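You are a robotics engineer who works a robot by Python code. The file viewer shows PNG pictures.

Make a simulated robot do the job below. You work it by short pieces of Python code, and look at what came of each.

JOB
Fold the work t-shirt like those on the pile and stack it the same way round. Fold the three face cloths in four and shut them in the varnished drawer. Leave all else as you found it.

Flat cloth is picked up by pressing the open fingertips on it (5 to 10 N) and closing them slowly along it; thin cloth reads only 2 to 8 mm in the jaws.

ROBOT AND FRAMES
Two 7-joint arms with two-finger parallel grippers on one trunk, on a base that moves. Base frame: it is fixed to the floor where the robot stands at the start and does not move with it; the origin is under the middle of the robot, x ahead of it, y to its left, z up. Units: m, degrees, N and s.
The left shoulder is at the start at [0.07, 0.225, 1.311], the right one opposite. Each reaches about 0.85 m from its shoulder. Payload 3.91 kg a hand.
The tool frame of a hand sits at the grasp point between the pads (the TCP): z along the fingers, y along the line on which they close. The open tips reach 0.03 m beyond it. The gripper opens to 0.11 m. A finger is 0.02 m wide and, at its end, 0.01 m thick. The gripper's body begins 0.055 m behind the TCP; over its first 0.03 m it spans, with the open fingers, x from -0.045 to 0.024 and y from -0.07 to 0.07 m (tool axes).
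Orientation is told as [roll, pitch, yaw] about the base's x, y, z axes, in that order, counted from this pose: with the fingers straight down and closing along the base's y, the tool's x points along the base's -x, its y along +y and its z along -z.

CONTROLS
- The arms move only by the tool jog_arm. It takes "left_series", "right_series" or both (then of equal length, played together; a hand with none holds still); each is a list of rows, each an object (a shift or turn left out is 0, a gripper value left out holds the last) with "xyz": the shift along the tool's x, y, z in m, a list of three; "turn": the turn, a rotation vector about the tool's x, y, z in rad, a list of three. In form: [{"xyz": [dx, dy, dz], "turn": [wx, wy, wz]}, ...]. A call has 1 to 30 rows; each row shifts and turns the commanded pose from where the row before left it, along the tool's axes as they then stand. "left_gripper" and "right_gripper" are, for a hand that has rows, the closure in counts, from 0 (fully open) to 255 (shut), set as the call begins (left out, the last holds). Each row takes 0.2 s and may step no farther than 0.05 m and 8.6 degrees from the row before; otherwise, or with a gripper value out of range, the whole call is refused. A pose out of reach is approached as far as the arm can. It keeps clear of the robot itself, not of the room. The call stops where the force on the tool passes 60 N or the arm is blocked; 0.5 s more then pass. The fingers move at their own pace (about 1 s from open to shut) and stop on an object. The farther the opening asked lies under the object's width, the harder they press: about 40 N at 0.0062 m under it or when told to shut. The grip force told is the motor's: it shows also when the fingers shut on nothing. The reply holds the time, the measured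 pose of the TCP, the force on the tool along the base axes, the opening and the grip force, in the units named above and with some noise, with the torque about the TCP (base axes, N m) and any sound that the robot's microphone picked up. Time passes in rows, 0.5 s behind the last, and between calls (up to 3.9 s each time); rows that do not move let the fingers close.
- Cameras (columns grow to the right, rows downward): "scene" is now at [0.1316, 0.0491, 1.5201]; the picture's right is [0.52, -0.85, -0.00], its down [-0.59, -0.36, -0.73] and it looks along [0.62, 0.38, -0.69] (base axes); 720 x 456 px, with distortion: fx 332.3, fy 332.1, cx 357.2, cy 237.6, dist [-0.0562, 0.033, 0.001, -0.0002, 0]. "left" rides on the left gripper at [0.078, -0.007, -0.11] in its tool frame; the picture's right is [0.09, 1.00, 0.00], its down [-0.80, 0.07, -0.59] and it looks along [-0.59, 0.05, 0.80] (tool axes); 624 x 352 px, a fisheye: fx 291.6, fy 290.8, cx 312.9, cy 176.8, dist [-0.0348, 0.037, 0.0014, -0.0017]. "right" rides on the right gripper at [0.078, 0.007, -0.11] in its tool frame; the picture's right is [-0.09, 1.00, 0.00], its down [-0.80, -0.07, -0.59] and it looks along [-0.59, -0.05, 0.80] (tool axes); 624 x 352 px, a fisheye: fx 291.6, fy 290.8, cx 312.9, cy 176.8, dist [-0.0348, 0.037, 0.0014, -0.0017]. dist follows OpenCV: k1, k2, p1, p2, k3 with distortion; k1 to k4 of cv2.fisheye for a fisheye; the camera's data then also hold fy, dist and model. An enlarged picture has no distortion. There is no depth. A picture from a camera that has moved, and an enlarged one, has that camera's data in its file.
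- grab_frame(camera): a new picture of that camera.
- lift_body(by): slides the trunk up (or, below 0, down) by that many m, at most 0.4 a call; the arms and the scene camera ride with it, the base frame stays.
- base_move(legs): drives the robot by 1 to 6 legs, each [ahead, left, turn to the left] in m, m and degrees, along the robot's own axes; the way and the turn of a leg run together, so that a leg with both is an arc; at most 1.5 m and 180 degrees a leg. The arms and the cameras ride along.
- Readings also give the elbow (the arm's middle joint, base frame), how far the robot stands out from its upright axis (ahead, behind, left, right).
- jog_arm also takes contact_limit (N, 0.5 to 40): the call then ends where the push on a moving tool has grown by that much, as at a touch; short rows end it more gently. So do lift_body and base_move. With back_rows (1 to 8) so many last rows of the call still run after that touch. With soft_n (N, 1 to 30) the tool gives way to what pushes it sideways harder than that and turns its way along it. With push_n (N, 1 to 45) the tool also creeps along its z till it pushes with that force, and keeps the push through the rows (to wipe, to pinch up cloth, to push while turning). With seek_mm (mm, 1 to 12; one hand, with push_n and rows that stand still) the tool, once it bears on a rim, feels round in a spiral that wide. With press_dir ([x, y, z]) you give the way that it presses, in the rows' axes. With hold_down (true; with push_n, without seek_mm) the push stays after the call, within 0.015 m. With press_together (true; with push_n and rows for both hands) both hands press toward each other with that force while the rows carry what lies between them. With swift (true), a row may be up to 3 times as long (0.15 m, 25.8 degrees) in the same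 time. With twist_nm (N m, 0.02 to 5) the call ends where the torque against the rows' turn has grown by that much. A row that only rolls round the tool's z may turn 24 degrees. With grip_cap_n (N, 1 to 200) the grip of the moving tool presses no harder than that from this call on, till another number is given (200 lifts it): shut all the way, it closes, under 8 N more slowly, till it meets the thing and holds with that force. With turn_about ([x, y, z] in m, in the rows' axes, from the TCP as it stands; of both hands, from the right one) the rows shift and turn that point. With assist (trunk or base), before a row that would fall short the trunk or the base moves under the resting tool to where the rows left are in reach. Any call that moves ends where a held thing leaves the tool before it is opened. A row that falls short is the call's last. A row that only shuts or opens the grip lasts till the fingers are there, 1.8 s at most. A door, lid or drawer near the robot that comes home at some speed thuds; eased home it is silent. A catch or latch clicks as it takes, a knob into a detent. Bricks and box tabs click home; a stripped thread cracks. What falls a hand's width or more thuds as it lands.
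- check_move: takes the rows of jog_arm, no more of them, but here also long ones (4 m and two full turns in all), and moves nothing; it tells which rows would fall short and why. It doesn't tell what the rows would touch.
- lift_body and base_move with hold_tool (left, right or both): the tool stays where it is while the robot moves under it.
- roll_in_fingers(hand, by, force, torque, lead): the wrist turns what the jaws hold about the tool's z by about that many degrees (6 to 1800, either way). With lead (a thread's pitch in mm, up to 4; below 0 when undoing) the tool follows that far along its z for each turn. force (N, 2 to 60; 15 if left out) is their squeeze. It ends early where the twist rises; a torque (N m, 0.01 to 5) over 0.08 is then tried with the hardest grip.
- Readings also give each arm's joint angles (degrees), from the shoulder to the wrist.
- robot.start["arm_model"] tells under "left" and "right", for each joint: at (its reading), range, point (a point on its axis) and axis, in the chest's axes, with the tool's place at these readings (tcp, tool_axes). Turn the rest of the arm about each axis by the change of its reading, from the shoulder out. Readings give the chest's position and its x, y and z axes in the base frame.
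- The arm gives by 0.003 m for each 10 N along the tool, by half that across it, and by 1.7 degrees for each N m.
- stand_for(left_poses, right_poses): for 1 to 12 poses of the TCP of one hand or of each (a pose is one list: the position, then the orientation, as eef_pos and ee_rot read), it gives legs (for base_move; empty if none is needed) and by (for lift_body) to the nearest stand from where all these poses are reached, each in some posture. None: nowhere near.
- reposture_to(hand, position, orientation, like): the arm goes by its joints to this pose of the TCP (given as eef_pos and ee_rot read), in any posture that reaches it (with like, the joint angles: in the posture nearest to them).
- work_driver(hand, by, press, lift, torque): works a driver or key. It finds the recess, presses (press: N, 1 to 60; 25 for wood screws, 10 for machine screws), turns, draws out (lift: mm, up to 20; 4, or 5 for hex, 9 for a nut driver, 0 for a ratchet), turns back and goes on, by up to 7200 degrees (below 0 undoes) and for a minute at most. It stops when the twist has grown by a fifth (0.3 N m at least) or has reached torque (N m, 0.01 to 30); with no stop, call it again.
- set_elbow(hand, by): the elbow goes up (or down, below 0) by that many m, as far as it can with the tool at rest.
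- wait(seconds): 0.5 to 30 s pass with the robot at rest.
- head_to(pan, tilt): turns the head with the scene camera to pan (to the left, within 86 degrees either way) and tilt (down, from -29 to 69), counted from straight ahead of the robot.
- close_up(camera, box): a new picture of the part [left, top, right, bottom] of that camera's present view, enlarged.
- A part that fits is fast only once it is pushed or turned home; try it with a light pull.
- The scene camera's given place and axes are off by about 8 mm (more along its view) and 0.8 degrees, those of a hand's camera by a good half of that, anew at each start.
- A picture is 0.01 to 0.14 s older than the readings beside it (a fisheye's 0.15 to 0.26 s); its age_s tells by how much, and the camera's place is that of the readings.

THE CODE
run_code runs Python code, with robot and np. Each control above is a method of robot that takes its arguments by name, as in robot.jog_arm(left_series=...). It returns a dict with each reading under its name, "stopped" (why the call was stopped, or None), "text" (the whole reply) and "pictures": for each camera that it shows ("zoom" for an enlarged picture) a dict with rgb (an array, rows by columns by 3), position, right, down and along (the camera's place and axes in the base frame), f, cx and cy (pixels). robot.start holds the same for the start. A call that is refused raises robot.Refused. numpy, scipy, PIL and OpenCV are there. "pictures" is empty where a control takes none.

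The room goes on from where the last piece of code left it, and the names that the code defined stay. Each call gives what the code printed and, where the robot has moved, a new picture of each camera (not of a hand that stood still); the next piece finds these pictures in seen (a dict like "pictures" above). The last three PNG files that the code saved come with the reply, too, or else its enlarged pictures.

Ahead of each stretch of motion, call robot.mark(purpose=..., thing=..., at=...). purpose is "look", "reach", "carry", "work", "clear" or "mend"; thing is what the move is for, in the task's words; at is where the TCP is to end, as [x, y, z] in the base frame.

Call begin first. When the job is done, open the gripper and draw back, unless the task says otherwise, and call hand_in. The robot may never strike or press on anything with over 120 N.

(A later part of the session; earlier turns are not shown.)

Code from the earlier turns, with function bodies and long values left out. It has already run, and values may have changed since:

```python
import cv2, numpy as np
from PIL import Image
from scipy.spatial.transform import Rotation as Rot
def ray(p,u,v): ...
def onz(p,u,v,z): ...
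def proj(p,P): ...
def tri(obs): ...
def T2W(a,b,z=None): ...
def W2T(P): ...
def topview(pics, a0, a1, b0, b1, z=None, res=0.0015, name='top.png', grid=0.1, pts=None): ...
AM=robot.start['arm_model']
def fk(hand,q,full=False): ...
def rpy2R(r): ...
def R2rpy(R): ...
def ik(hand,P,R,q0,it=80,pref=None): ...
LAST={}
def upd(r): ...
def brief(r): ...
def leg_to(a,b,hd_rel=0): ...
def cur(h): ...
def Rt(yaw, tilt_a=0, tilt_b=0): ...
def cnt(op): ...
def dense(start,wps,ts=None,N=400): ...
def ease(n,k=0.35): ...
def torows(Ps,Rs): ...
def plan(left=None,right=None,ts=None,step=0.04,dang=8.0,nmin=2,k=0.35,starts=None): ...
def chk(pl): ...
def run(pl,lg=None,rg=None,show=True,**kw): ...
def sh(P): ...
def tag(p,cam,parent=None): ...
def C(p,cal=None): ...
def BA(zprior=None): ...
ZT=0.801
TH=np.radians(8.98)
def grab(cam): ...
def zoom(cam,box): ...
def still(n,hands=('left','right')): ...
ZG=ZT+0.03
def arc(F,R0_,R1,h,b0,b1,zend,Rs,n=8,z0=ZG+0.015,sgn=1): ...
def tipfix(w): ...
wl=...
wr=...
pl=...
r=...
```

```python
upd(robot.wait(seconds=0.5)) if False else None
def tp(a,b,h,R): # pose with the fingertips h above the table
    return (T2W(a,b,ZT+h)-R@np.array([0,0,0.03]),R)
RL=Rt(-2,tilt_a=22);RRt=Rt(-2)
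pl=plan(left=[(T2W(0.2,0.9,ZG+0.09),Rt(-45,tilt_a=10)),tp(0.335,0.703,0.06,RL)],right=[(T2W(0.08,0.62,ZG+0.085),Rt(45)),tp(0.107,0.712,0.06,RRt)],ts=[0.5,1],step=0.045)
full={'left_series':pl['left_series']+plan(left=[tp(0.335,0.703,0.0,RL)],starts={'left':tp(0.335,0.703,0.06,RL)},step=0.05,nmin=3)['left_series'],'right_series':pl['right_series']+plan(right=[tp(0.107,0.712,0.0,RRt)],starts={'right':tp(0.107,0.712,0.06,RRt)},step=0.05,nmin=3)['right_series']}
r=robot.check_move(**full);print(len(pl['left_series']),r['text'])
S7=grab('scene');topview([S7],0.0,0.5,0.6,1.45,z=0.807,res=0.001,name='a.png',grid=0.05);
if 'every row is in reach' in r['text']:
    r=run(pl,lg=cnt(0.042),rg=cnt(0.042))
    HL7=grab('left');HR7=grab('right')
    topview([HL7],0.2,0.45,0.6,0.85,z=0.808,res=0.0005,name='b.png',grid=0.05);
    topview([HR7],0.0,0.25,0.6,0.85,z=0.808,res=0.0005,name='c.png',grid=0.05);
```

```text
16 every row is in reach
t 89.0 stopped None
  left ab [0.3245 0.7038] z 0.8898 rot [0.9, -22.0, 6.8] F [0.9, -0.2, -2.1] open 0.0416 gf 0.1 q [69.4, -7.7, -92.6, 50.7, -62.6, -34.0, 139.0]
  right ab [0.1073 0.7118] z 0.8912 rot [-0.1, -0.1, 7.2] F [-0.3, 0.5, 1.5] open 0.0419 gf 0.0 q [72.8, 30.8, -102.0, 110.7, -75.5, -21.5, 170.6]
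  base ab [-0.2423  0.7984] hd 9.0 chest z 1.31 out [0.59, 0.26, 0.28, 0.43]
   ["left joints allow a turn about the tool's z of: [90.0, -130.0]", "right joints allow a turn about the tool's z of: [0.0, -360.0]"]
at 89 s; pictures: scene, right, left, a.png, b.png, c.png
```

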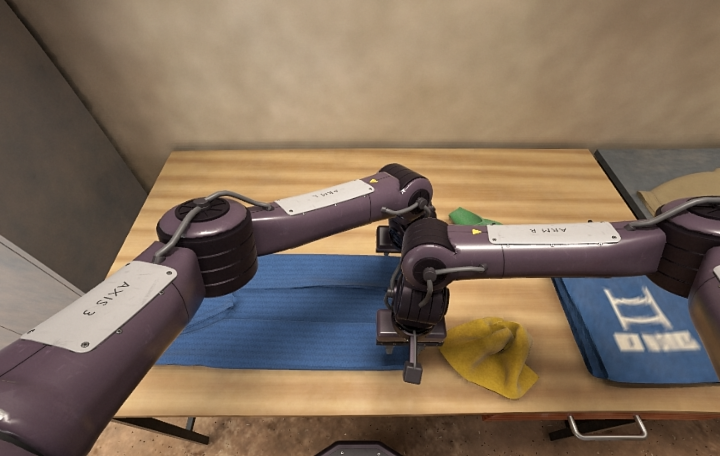

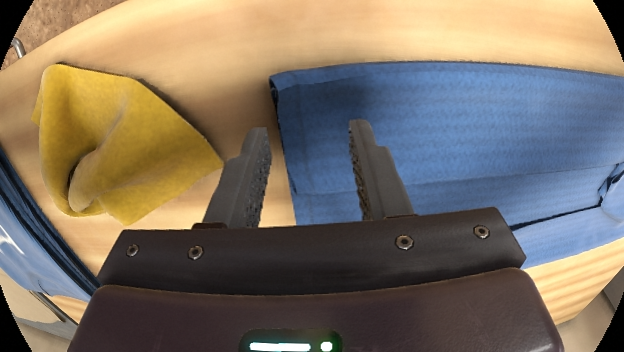

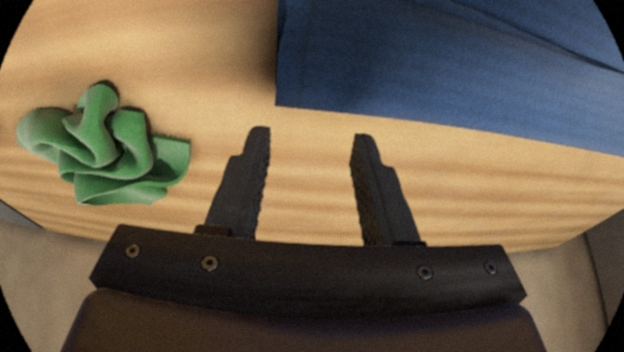

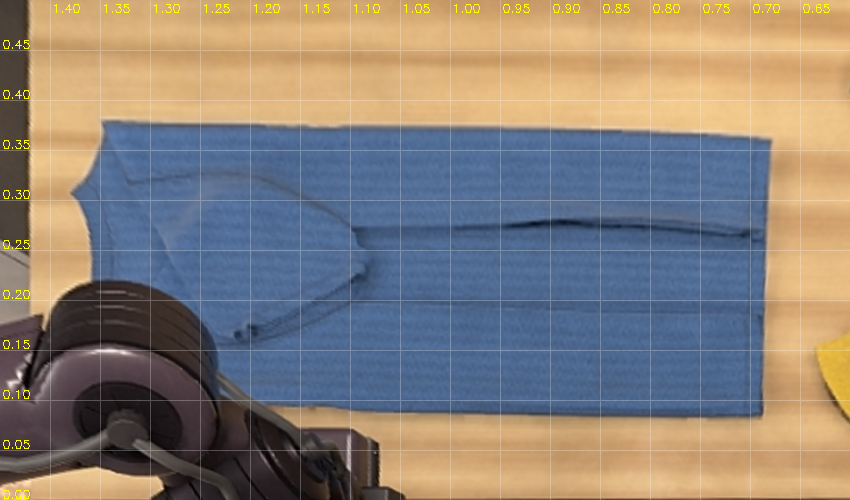

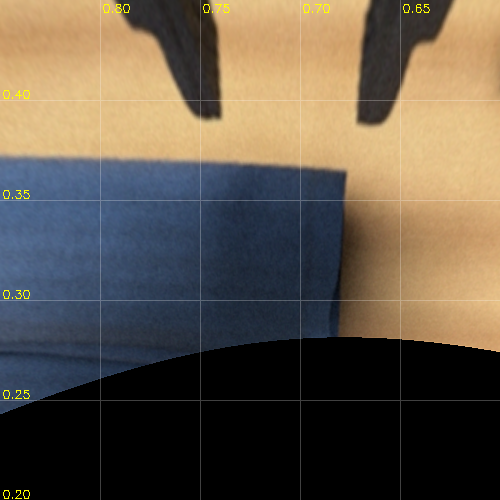

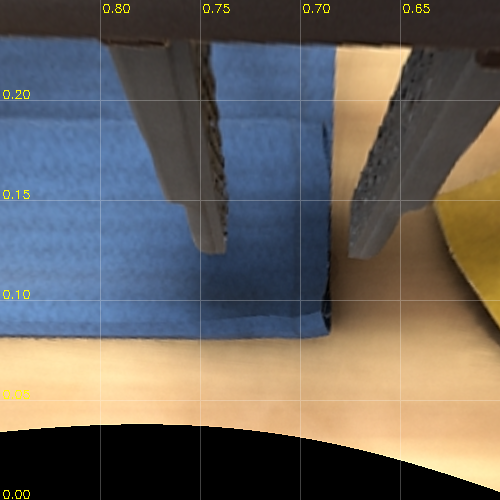

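```python
RRt=Rt(0)
pl=plan(left=[tp(0.343,0.708,0.03,RL),tp(0.343,0.708,0.010,RL)],right=[tp(0.107,0.717,0.03,RRt),tp(0.107,0.717,0.007,RRt)],step=0.02,k=0.7)
r=run(pl,show=False)
robot.mark(purpose="work", thing="work t-shirt: pinch the hem", at=T2W(0.343,0.708,ZG).tolist())
r=run(still(5),push_n=8)
r=run(still(10),lg=255,rg=255,push_n=8,grip_cap_n=7)
zl=zoom('left',[230,70,400,200]);zr=zoom('right',[230,70,400,200]);Image.fromarray(np.hstack([zl['rgb'],zr['rgb']])).save('b.png')
S7=grab('scene');topview([S7],0.0,0.5,0.6,1.45,z=0.807,res=0.001,name='a.png',grid=0.05);
```

```text
t 91.6 stopped None
  left ab [0.3342 0.7069] z 0.8356 rot [0.4, -22.1, 6.9] F [-2.1, -1.3, 7.8] open 0.0413 gf 0.0 q [64.5, -11.8, -96.2, 38.3, -52.4, -30.4, 130.2]
  right ab [0.1066 0.7174] z 0.835 rot [0.0, 0.0, 8.8] F [0.8, 1.6, 7.6] open 0.0419 gf 0.5 q [68.1, 27.9, -106.6, 102.3, -67.3, -24.7, 162.5]
  base ab [-0.2424  0.7984] hd 9.0 chest z 1.31 out [0.6, 0.26, 0.29, 0.42]
   ["left joints allow a turn about the tool's z of: [80.0, -120.0]", "right joints allow a turn about the tool's z of: [10.0, -350.0]"]
t 98.7 stopped None
  left ab [0.335 0.707] z 0.8356 rot [0.5, -22.3, 6.7] F [0.4, -0.2, 8.8] open 0.0083 gf 4.6 q [64.3, -11.7, -95.7, 38.3, -52.2, -30.8, 129.4]
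  right ab [0.1064 0.718 ] z 0.8347 rot [0.3, 0.1, 8.7] F [0.2, 1.7, 7.5] open 0.0026 gf 15.4 q [67.9, 28.1, -106.3, 102.3, -67.1, -24.6, 162.3]
  base ab [-0.2424  0.7984] hd 9.0 chest z 1.31 out [0.6, 0.26, 0.29, 0.42]
   ["left joints allow a turn about the tool's z of: [80.0, -120.0]", "right joints allow a turn about the tool's z of: [10.0, -350.0]"]
at 99 s; pictures: scene, right, left, b.png, a.png
```

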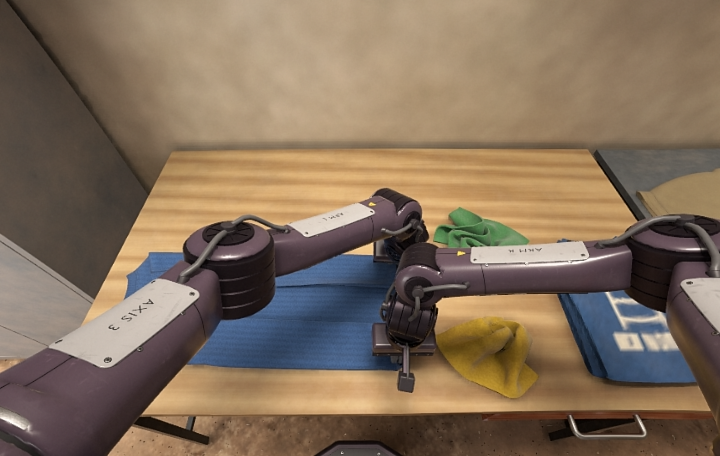

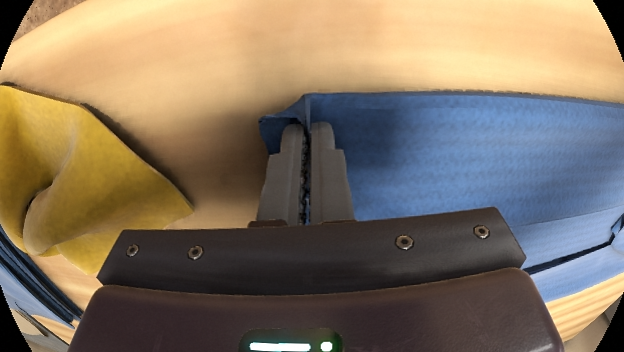

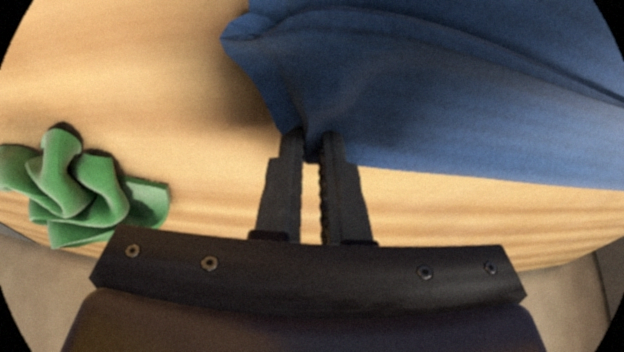

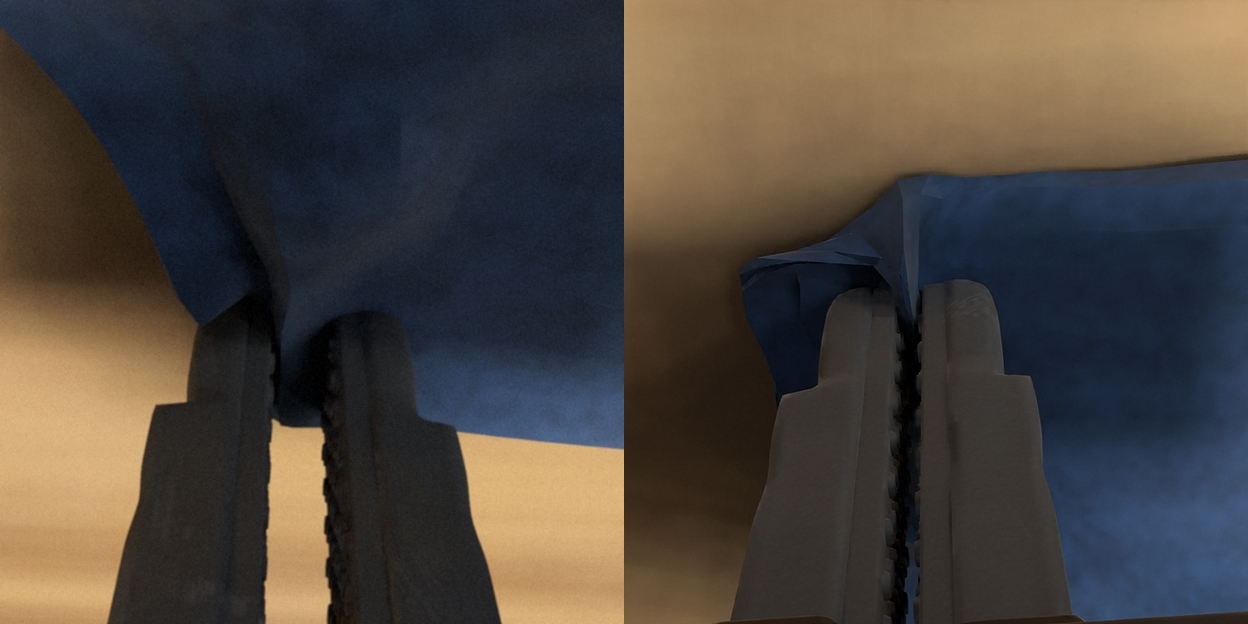

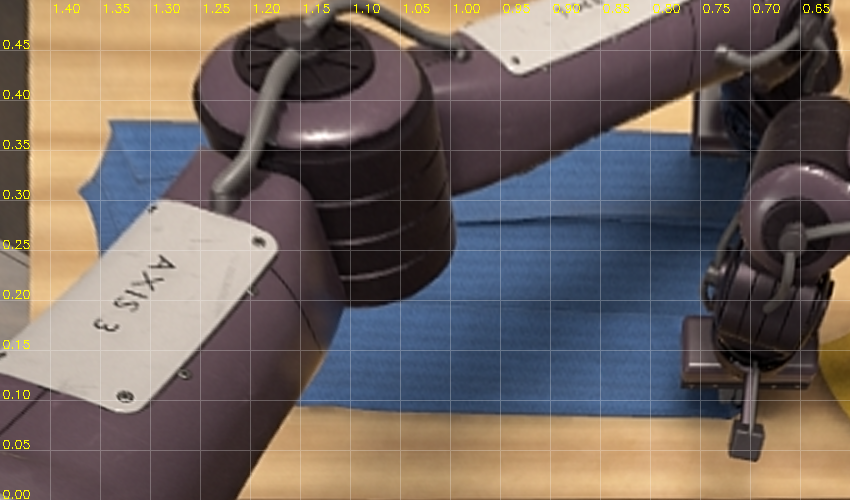

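```python
robot.mark(purpose="work", thing="work t-shirt: fold the hem up to the collar", at=T2W(0.361,1.309,ZG+0.02).tolist())
pl=plan(left=[tp(0.345,0.72,0.045,RL),tp(0.346,0.79,0.095,Rt(-2,tilt_a=22,tilt_b=-10))],right=[tp(0.107,0.73,0.045,RRt),tp(0.109,0.80,0.10,Rt(0,tilt_b=-10))],step=0.02,k=0.5)
pl={k:[dict(xyz=[0,0,0])]*2+v for k,v in pl.items()}
r=robot.check_move(**pl);print(len(pl['left_series']),r['text'])
if 'every row is in reach' in r['text']:
    r=run(pl,lg=255,rg=255,grip_cap_n=25)
    zr=zoom('right',[160,20,460,220])
```

```text
12 right hand would fall short: row 8, 9, 10, 11, 12 (row 8: joint 5, 7 at its end (1 is at the shoulder); short by 0.014 m and 2.0 degrees; the last pose is in reach with the trunk moved by 0.05 m; with assist the robot looks for a place from which the rows are in reach)
at 99 s; pictures: scene
```

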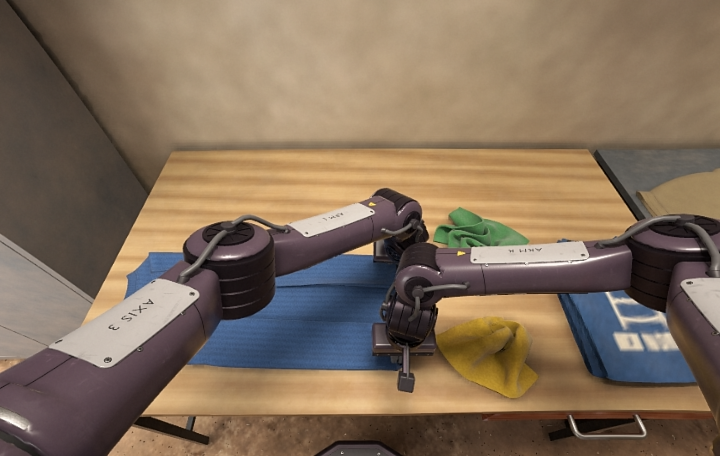

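```python
def chestframe(base=None,cz=None):
    if base is None:
        return np.array(LAST['chest position']),np.array(LAST['chest axes']).T
    P=T2W(base[0],base[1],cz or LAST['chest position'][2]);Rz=Rot.from_euler('z',TH+np.radians(base[2])).as_matrix()
    return P+Rz@np.array([0.005,0,0]),Rz
def postures(hand,pose,base=None,cz=None,n=14,seed=0):
    c,Rc=chestframe(base,cz);P=Rc.T@(pose[0]-c);R=Rc.T@pose[1]
    rng=np.random.default_rng(seed);lo,hi=np.array(AM[hand]['range']).T;out=[]
    seeds=[LAST[hand+'_joint angles'],[0,5,0,100,0,-90,0],[20,10,-40,100,-30,-70,60],[70,50,-100,100,-60,-20,90],[20,10,-40,100,-30,-70,-60]]+[rng.uniform(lo*0.6,hi*0.6) for _ in range(n-5)]
    for q0 in seeds:
        q,e,er=ik(hand,P,R,q0,it=50)
        if e<0.002 and er<1:
            if not any(np.abs(q-o[0]).max()<12 for o in out): out.append((q,np.min(np.minimum(q-lo,hi-q)),fk(hand,q,True)[2][3]))
    for q,m,el in out: print('   ',hand,q.round(0),'margin',round(m),'elbow',el.round(2))
    if not out: print('   ',hand,'none')
print('now');postures('right',cur('right'))
for tb in (-20,-40):
    print('end',tb);postures('right',tp(0.123,1.318,0.025,Rt(0,tilt_b=tb)),base=(-0.242,1.25,0));postures('left',tp(0.361,1.309,0.025,Rt(0,tilt_a=10,tilt_b=tb)),base=(-0.242,1.25,0))
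```

```text
now
    right [ 59.  29. -95. 100. -74. -30. 158.] margin 10 elbow [ 0.3  -0.36 -0.14]
    right [-10.   7. -30. 107.  10. -95.  21.] margin 20 elbow [ 0.03 -0.25 -0.3 ]
    right [-12.  -0. -17. 106. -34. -96.  51.] margin 19 elbow [ 0.03 -0.22 -0.3 ]
    right [ -7.   9. -37. 106.  35. -96.   4.] margin 19 elbow [ 0.05 -0.26 -0.3 ]
end -20
    right [  20.   -8.  -62.   75.   11. -110.   49.] margin 5 elbow [ 0.17 -0.17 -0.27]
    right [  17.  -10.  -55.   75.  -10. -110.   63.] margin 5 elbow [ 0.16 -0.16 -0.28]
    right [  23.   -8.  -70.   73.   32. -111.   33.] margin 4 elbow [ 0.19 -0.16 -0.27]
    left [ 61.  21. -79.  56. -56.  -9. 114.] margin 28 elbow [ 0.32  0.31 -0.14]
    left [ 24. -16.   9.  66. -14. -79.  10.] margin 7 elbow [ 0.2   0.15 -0.26]
    left [ 31.  -2.  -3.  56. -55. -66.  58.] margin 21 elbow [ 0.24  0.21 -0.25]
    left [ 47.  16. -47.  53. -63. -30.  96.] margin 21 elbow [ 0.29  0.29 -0.19]
    left [ 28.  -6.   3.  59. -47. -72.  46.] margin 17 elbow [ 0.23  0.19 -0.25]
    left [ 43.  12. -35.  52. -64. -39.  88.] margin 20 elbow [ 0.28  0.28 -0.21]
end -40
    right none
    left [ 57.  26. -78.  53. -46.  15. 108.] margin 38 elbow [ 0.3   0.34 -0.15]
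    left [ 32. -22.  41.  58. -29. -81.   2.] margin 1 elbow [ 0.23  0.13 -0.23]
    left [ 35.   2.   8.  42. -68. -48.  56.] margin 16 elbow [ 0.25  0.23 -0.23]
    left [ 48.  21. -53.  47. -59.   0.  92.] margin 25 elbow [ 0.29  0.32 -0.18]
    left [ 40.  12. -22.  42. -67. -23.  74.] margin 17 elbow [ 0.27  0.28 -0.21]
at 99 s; pictures: none, as the robot has not moved
```

```python
r=robot.set_elbow(hand='right',by=-0.13);brief(r)
pl=plan(left=[tp(0.345,0.72,0.045,RL),tp(0.346,0.79,0.095,Rt(-2,tilt_a=22,tilt_b=-10))],right=[tp(0.107,0.73,0.045,RRt),tp(0.109,0.80,0.10,Rt(0,tilt_a=12,tilt_b=-5))],step=0.02,k=0.5)
pl={k:[dict(xyz=[0,0,0])]*2+v for k,v in pl.items()}
r=robot.check_move(**pl);print(len(pl['left_series']),r['text'])
if 'every row is in reach' in r['text']:
    r=run(pl,lg=255,rg=255,grip_cap_n=25)
    zr=zoom('right',[160,20,460,220])
```

```text
t 100.0 stopped None
  left ab [0.3351 0.707 ] z 0.8355 rot [0.5, -22.3, 6.7] F [-0.3, -0.3, 10.1] open 0.0083 gf 4.4 q [64.3, -11.7, -95.7, 38.3, -52.2, -30.8, 129.4]
  right ab [0.1065 0.7181] z 0.8347 rot [0.3, 0.0, 8.7] F [0.4, 1.5, 5.2] open 0.0026 gf 16.1 q [44.2, 29.6, -76.5, 99.1, -83.6, -40.1, 152.5]
  base ab [-0.2423  0.7984] hd 9.0 chest z 1.3094 out [0.6, 0.26, 0.29, 0.43]
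   ['right hand out of reach, approached as far as the arm can: row 1']
12 right hand would fall short: row 8, 9, 10, 11, 12 (row 8: joint 5, 7 at its end (1 is at the shoulder); short by 0.014 m and 2.0 degrees; another posture of the arm reaches the last pose; with assist the robot looks for a place from which the rows are in reach)
at 100 s; pictures: scene
```

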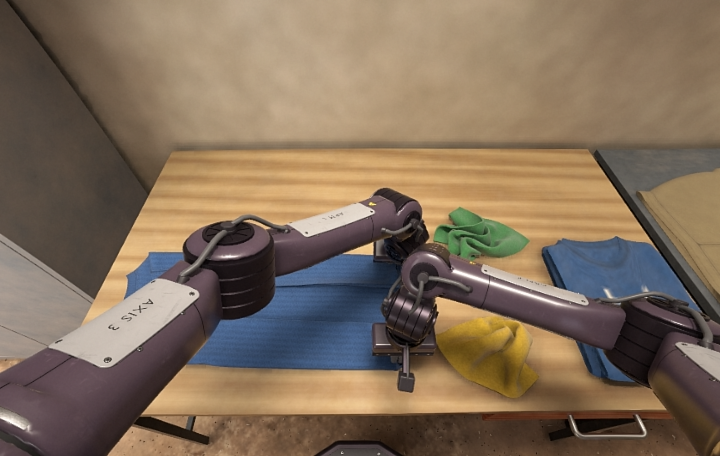

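```python
db=0.505;da=-0.025
Ll=[tp(0.347,0.713,0.035,RL),tp(0.358,0.74,0.075,Rt(-2,tilt_a=22))];Lr=[tp(0.110,0.723,0.035,Rt(5)),tp(0.121,0.75,0.08,Rt(15,tilt_a=8))]
El=[tp(0.361-da,1.285-db,0.05,Rt(0,tilt_a=22,tilt_b=-8)),tp(0.361-da,1.309-db,0.022,Rt(0,tilt_a=22,tilt_b=-15)),tp(0.361-da,1.37-db,0.018,Rt(0,tilt_a=22))]
Er=[tp(0.123-da,1.295-db,0.05,Rt(12,tilt_a=15)),tp(0.123-da,1.318-db,0.022,Rt(8,tilt_a=20)),tp(0.123-da,1.378-db,0.018,Rt(8,tilt_a=22))]
chk(plan(left=Ll+El,right=Lr+Er,ts=[.15,.35,.6,.8,1],step=0.03))
```

```text
12 rows: every row is in reach
at 100 s; pictures: scene
```

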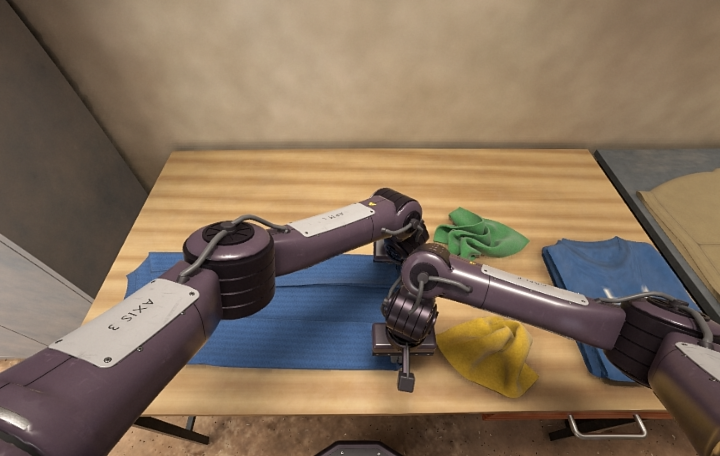

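```python
pl=plan(left=Ll,right=Lr,step=0.018,k=0.5)
pl={k:[dict(xyz=[0,0,0])]*2+v for k,v in pl.items()}
r=run(pl,lg=255,rg=255,grip_cap_n=25)
zr=zoom('right',[160,20,460,220])
```

```text
t 102.2 stopped None
  left ab [0.3465 0.7415] z 0.8996 rot [0.8, -21.9, 7.0] F [1.1, -1.2, -1.7] open 0.0043 gf 23.3 q [70.5, -1.8, -90.6, 54.0, -63.1, -33.0, 136.1]
  right ab [0.117  0.7497] z 0.9082 rot [-2.2, -7.4, 24.4] F [-0.1, 0.6, 1.4] open 0.0023 gf 23.6 q [69.3, 24.6, -96.0, 110.8, -82.3, -30.8, 160.2]
  base ab [-0.2424  0.7984] hd 9.0 chest z 1.309 out [0.61, 0.26, 0.28, 0.39]
   ["left joints allow a turn about the tool's z of: [350.0, -140.0]", "right joints allow a turn about the tool's z of: [10.0, -350.0]"]
at 102 s; pictures: scene, right, left, 141_zoom.png
```

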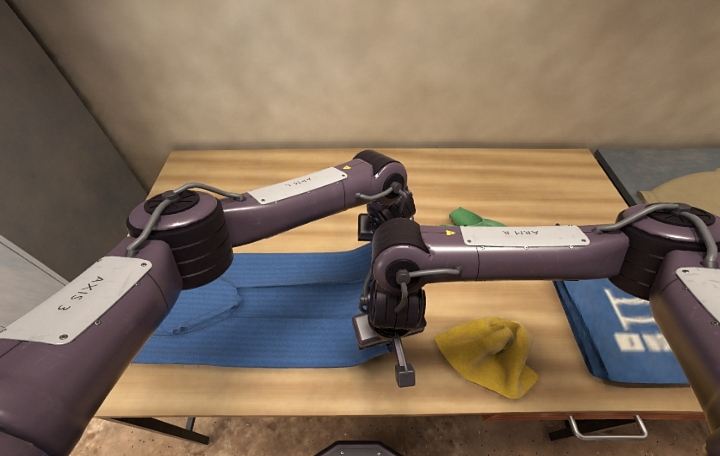

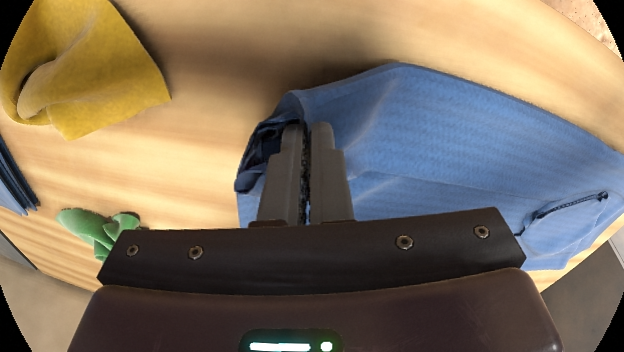

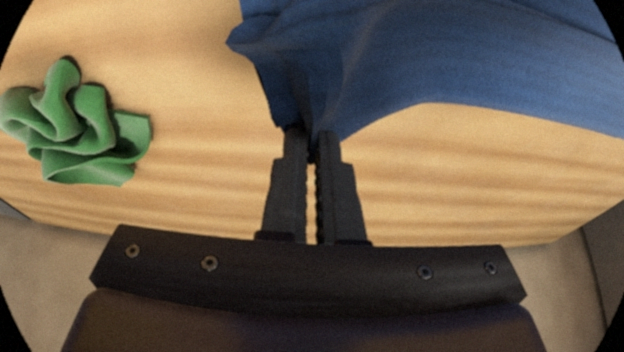

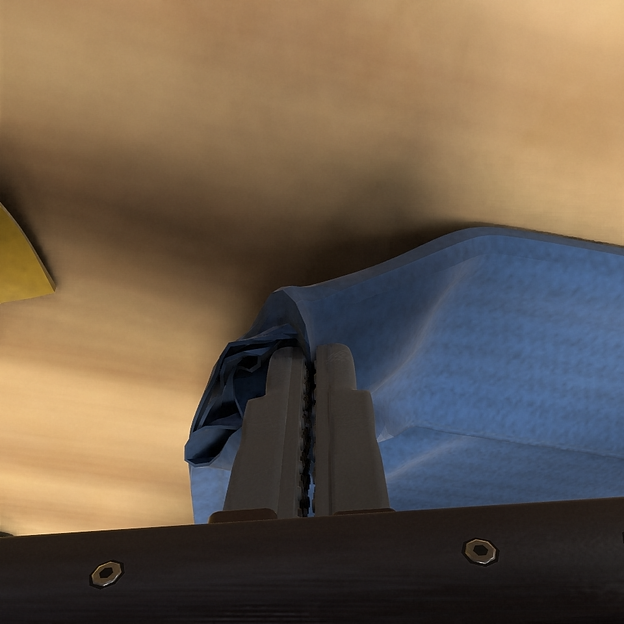

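```python
r=robot.base_move(legs=[leg_to(-0.258,1.285)]);brief(r)
S7=grab('scene');topview([S7],0.0,0.5,0.85,1.5,z=0.81,res=0.001,name='a.png',grid=0.05);
zr=zoom('right',[60,0,560,240])
```

```text
t 105.5 stopped None
  left ab [0.3325 1.2176] z 0.8994 rot [1.2, -21.8, 6.4] F [1.0, 0.4, -1.0] open 0.0043 gf 23.5 q [70.6, -2.3, -90.6, 53.4, -63.3, -33.0, 135.9]
  right ab [0.103  1.2277] z 0.9079 rot [-2.1, -7.4, 24.0] F [0.8, 1.2, 1.5] open 0.0023 gf 23.3 q [69.2, 24.7, -96.0, 110.7, -82.3, -30.7, 160.1]
  base ab [-0.2533  1.2781] hd 8.8 chest z 1.3091 out [0.61, 0.26, 0.28, 0.4]
at 107 s; pictures: scene, right, left, a.png
```

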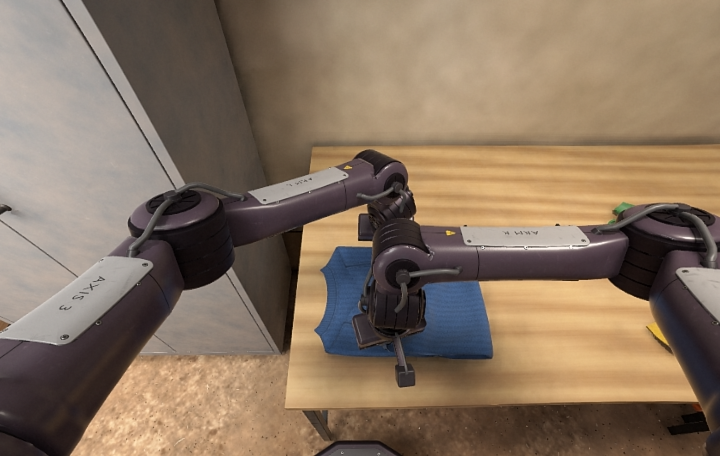

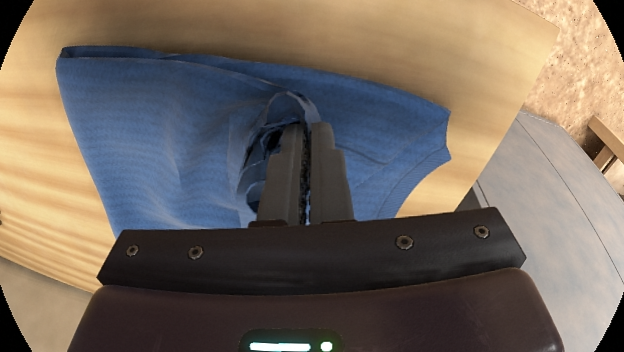

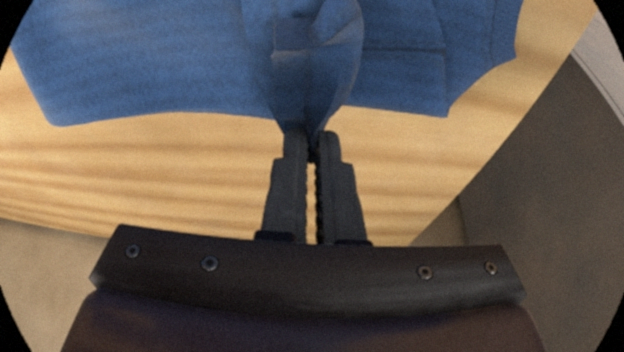

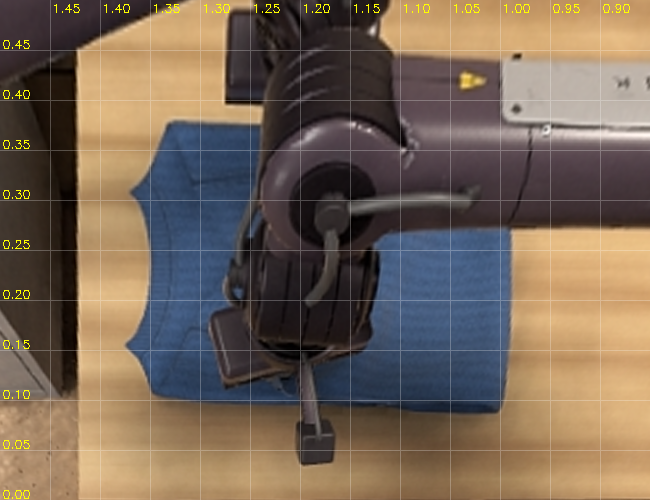

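```python
El=[tp(0.355,1.265,0.052,Rt(0,tilt_a=22,tilt_b=-8)),tp(0.361,1.300,0.026,Rt(0,tilt_a=22,tilt_b=-15))]
Er=[tp(0.117,1.275,0.055,Rt(14,tilt_a=15)),tp(0.122,1.312,0.024,Rt(10,tilt_a=22))]
pl=plan(left=El,right=Er,step=0.015,k=0.5)
r=robot.check_move(**pl);print(len(pl['left_series']),r['text'])
if 'every row is in reach' in r['text']:
    r=run(pl)
    S7=grab('scene');topview([S7],0.0,0.5,0.85,1.5,z=0.81,res=0.001,name='a.png',grid=0.05);
    zl=zoom('left',[160,0,460,200]);zr=zoom('right',[160,30,460,230]);Image.fromarray(np.hstack([zl['rgb'],zr['rgb']])).save('b.png')
```

```text
10 every row is in reach
t 114.1 stopped None
  left ab [0.3493 1.3091] z 0.8544 rot [-15.9, -21.8, 12.3] F [0.4, -0.4, -1.4] open 0.0043 gf 23.1 q [64.6, 20.4, -91.2, 66.8, -42.3, -20.2, 124.8]
  right ab [0.1105 1.3142] z 0.8529 rot [-4.3, -21.6, 19.9] F [-1.9, -1.1, 1.1] open 0.0023 gf 23.4 q [64.0, 6.7, -104.9, 96.0, -74.2, -49.8, 168.3]
  base ab [-0.2533  1.2785] hd 8.8 chest z 1.3089 out [0.63, 0.26, 0.38, 0.3]
   ["left joints allow a turn about the tool's z of: [340.0, -140.0]", "right joints allow a turn about the tool's z of: [200.0, -190.0]"]
at 114 s; pictures: scene, right, left, a.png, b.png
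```

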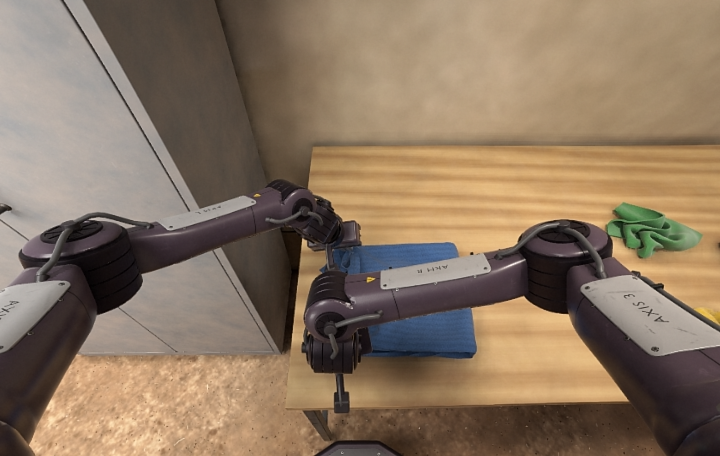

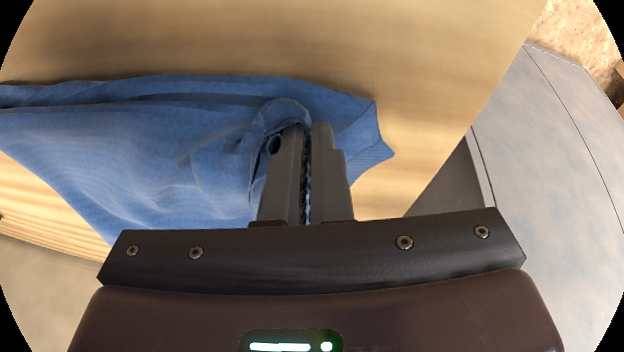

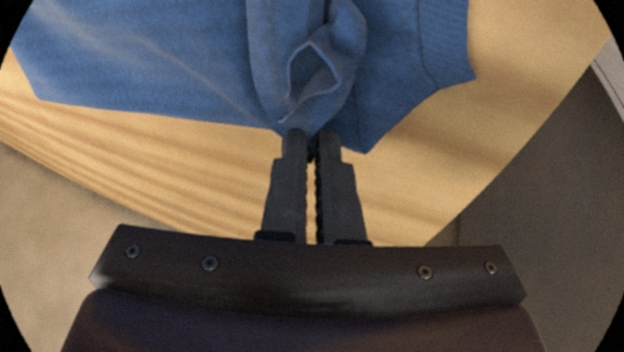

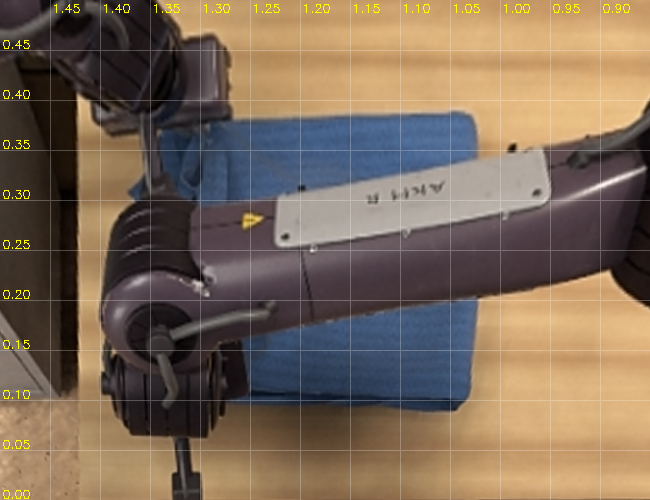

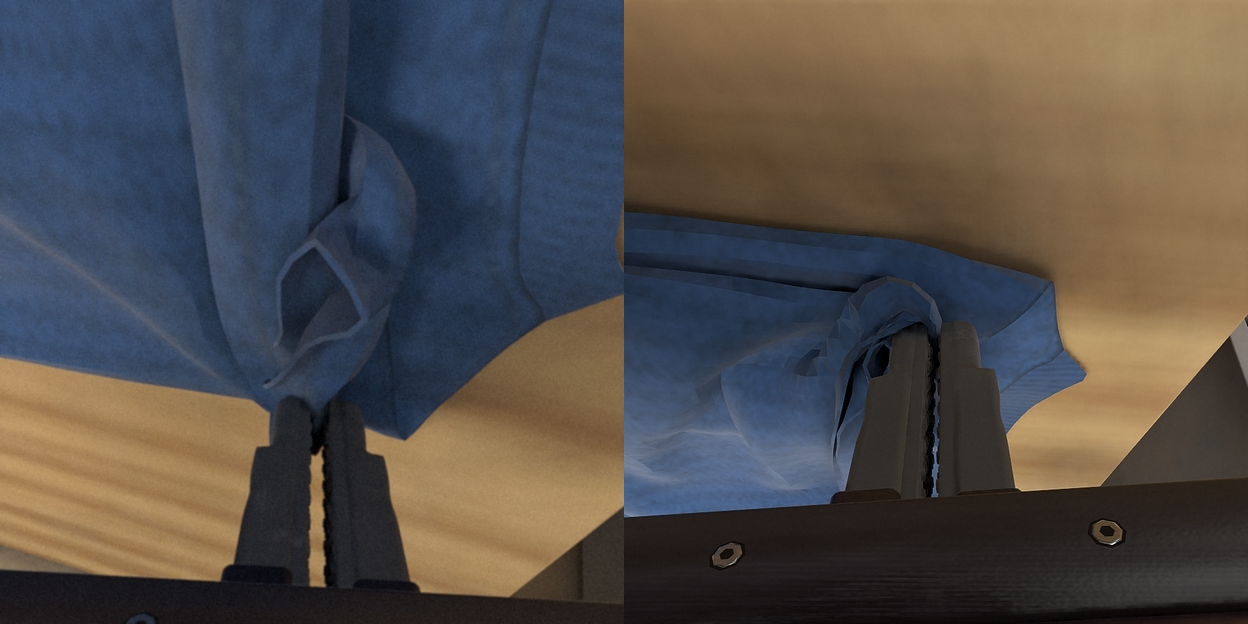

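```python
robot.mark(purpose="clear", thing="work t-shirt", at=T2W(0.36,1.37,ZG+0.02).tolist())
pl=plan(left=[tp(0.359,1.300,0.024,Rt(0,tilt_a=15,tilt_b=0))],right=[tp(0.122,1.310,0.024,Rt(8,tilt_a=22))],nmin=5)
r=run(pl,lg=cnt(0.04),rg=cnt(0.04))
zl=zoom('left',[160,0,460,200]);zr=zoom('right',[160,30,460,230]);Image.fromarray(np.hstack([zl['rgb'],zr['rgb']])).save('b.png')
```

```text
t 115.6 stopped None
  left ab [0.3519 1.2992] z 0.8535 rot [-0.2, -15.1, 9.1] F [0.9, -1.2, -0.4] open 0.0403 gf 0.0 q [68.4, 4.0, -91.7, 47.1, -60.2, -23.2, 127.9]
  right ab [0.1109 1.3088] z 0.8526 rot [-2.8, -21.7, 17.5] F [-1.5, 3.3, 1.8] open 0.0403 gf 0.1 q [63.7, 8.5, -104.6, 97.2, -73.0, -50.1, 168.9]
  base ab [-0.2533  1.2785] hd 8.8 chest z 1.3089 out [0.64, 0.26, 0.3, 0.31]
   ["left joints allow a turn about the tool's z of: [340.0, -150.0]", "right joints allow a turn about the tool's z of: [200.0, -190.0]"]
at 116 s; pictures: scene, right, left, b.png
```

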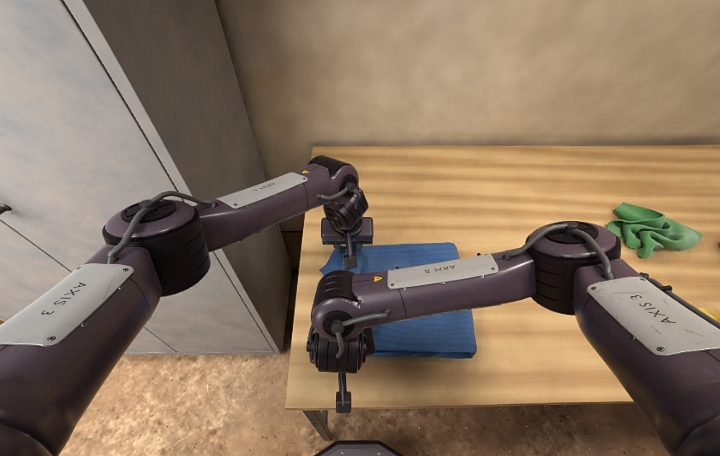

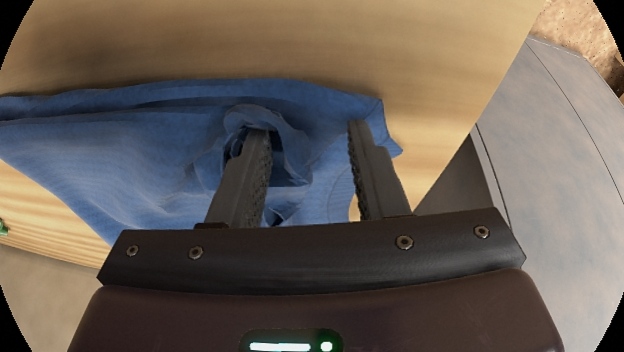

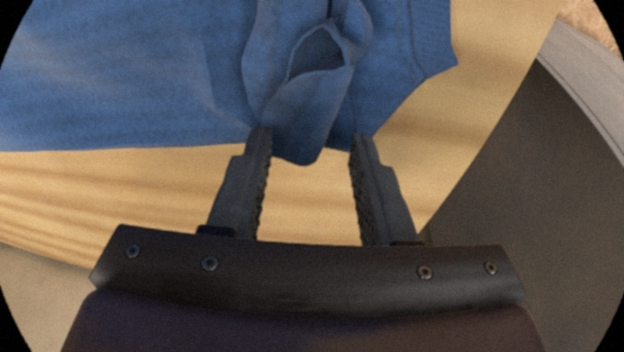

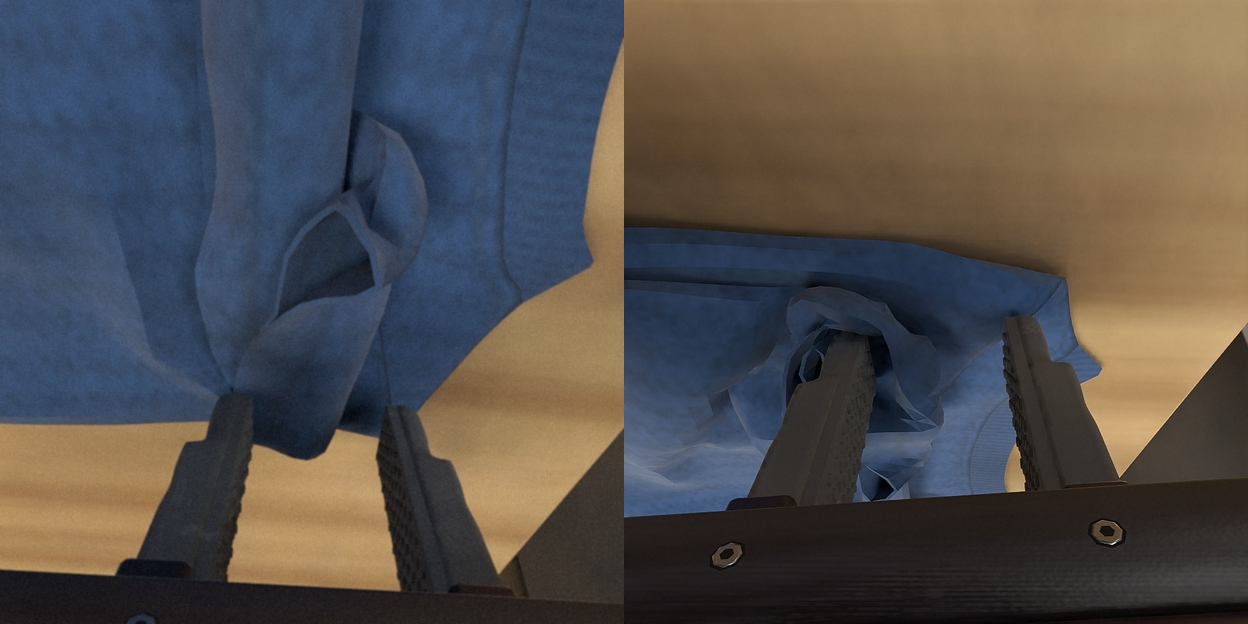

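```python
robot.mark(purpose="work", thing="work t-shirt: stroke the hem out", at=T2W(0.355,1.375,ZG+0.02).tolist())
wl=[tp(0.355,1.335,0.019,Rt(0,tilt_a=15)),tp(0.353,1.372,0.019,Rt(0,tilt_a=15)),tp(0.35,1.385,0.075,Rt(-5,tilt_a=15))]
wr=[tp(0.120,1.342,0.021,Rt(10,tilt_a=24)),tp(0.120,1.375,0.023,Rt(12,tilt_a=26)),tp(0.122,1.378,0.07,Rt(22,tilt_a=28))]
pl=plan(left=wl,right=wr,ts=[0.33,0.66,1],step=0.015,k=0.3)
r=robot.check_move(**pl);print(len(pl['left_series']),r['text'])
if 'every row is in reach' in r['text']:
    r=run(pl)
    zl=zoom('left',[100,0,460,200]);zr=zoom('right',[100,30,460,230]);Image.fromarray(np.hstack([zl['rgb'],zr['rgb']])).save('b.png')
```

```text
13 every row is in reach
t 119.0 stopped None
  left ab [0.3424 1.3863] z 0.905 rot [1.4, -14.9, 3.5] F [1.2, -0.9, -0.5] open 0.0403 gf 0.1 q [73.2, 22.4, -90.6, 68.6, -66.1, -22.4, 126.7]
  right ab [0.1074 1.3795] z 0.8972 rot [-11.5, -26.0, 33.5] F [-2.0, 0.3, 0.9] open 0.0403 gf 0.0 q [69.7, -8.9, -106.4, 90.4, -84.1, -48.1, 171.8]
  base ab [-0.2533  1.2785] hd 8.8 chest z 1.3096 out [0.63, 0.26, 0.39, 0.29]
   ["left joints allow a turn about the tool's z of: [330.0, -160.0]", "right joints allow a turn about the tool's z of: [0.0, -130.0]"]
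at 119 s; pictures: scene, right, left, b.png
```

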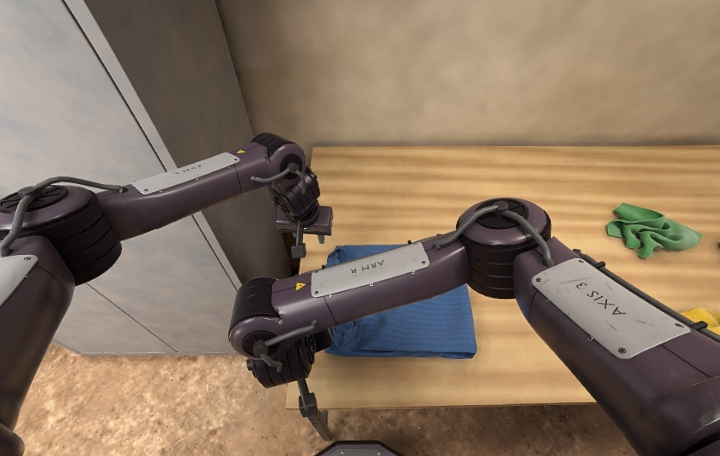

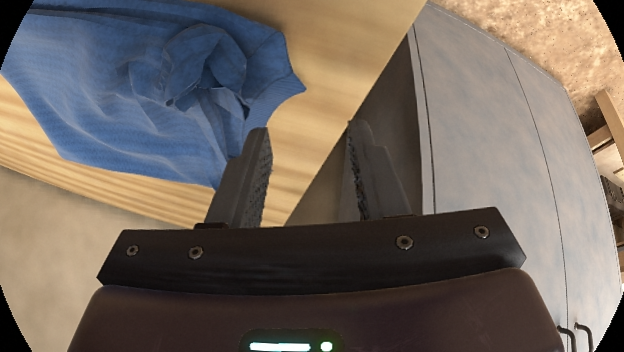

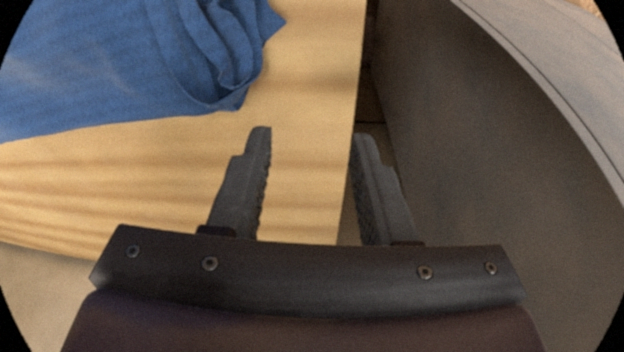

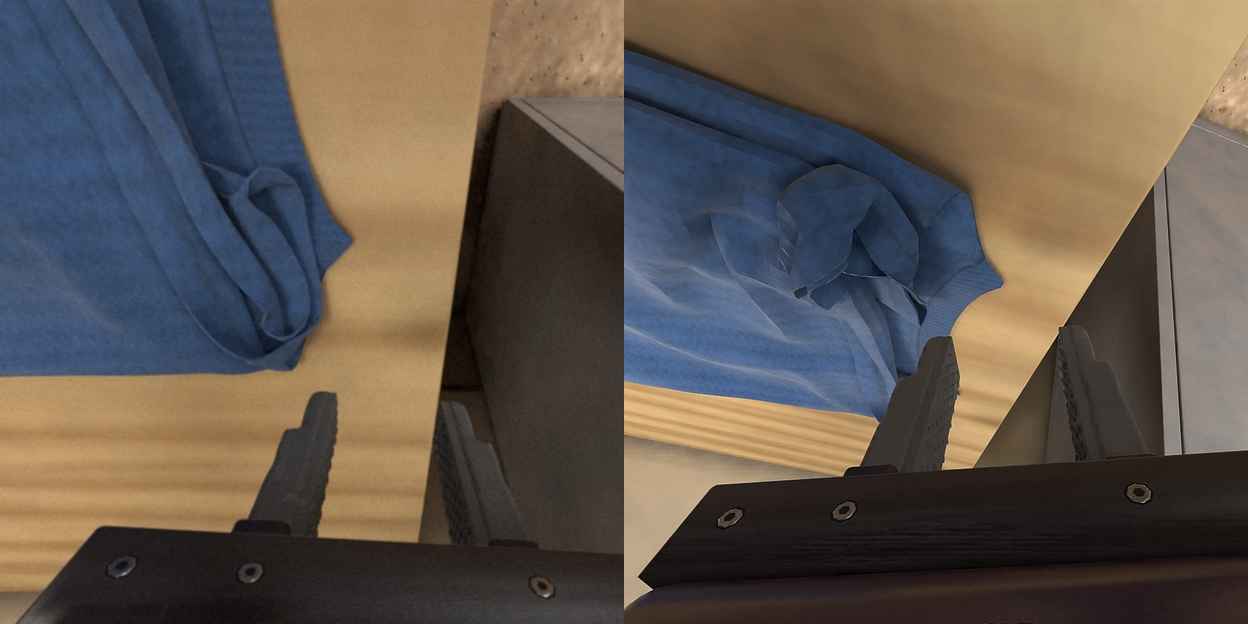

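```python
robot.mark(purpose="reach", thing="work t-shirt: the fold end", at=T2W(0.24,1.07,ZG+0.015).tolist())
pl=plan(right=[tp(0.15,1.25,0.085,Rt(45,tilt_a=15)),tp(0.24,1.06,0.08,Rt(90))],step=0.045)
r=robot.check_move(**pl);print(r['text'])
if 'every row is in reach' in r['text']:
    r=run(pl,rg=0)
    S7=grab('scene');zs=zoom('scene',[300,230,500,370]);topview([S7,zs],0.0,0.5,0.95,1.45,z=0.815,res=0.0007,name='a.png',grid=0.05);
    Image.fromarray(zs['rgb']).save('b.png')
```

```text
every row is in reach
t 122.5 stopped None
  left ab [0.3425 1.3852] z 0.9052 rot [1.5, -14.9, 3.5] F [-0.2, -1.4, -1.0] open 0.0403 gf 0.1 q [73.4, 22.6, -90.5, 69.1, -66.5, -22.4, 127.0]
  right ab [0.2409 1.0591] z 0.9114 rot [0.2, 0.0, 99.2] F [0.2, 0.9, 1.2] open 0.1096 gf 0.1 q [90.7, 39.7, -115.8, 90.0, -64.6, 0.4, 49.8]
  base ab [-0.2533  1.2785] hd 8.8 chest z 1.3067 out [0.63, 0.26, 0.39, 0.48]
   ["right joints allow a turn about the tool's z of: [130.0, -230.0]"]
at 123 s; pictures: scene, right, a.png, b.png
```

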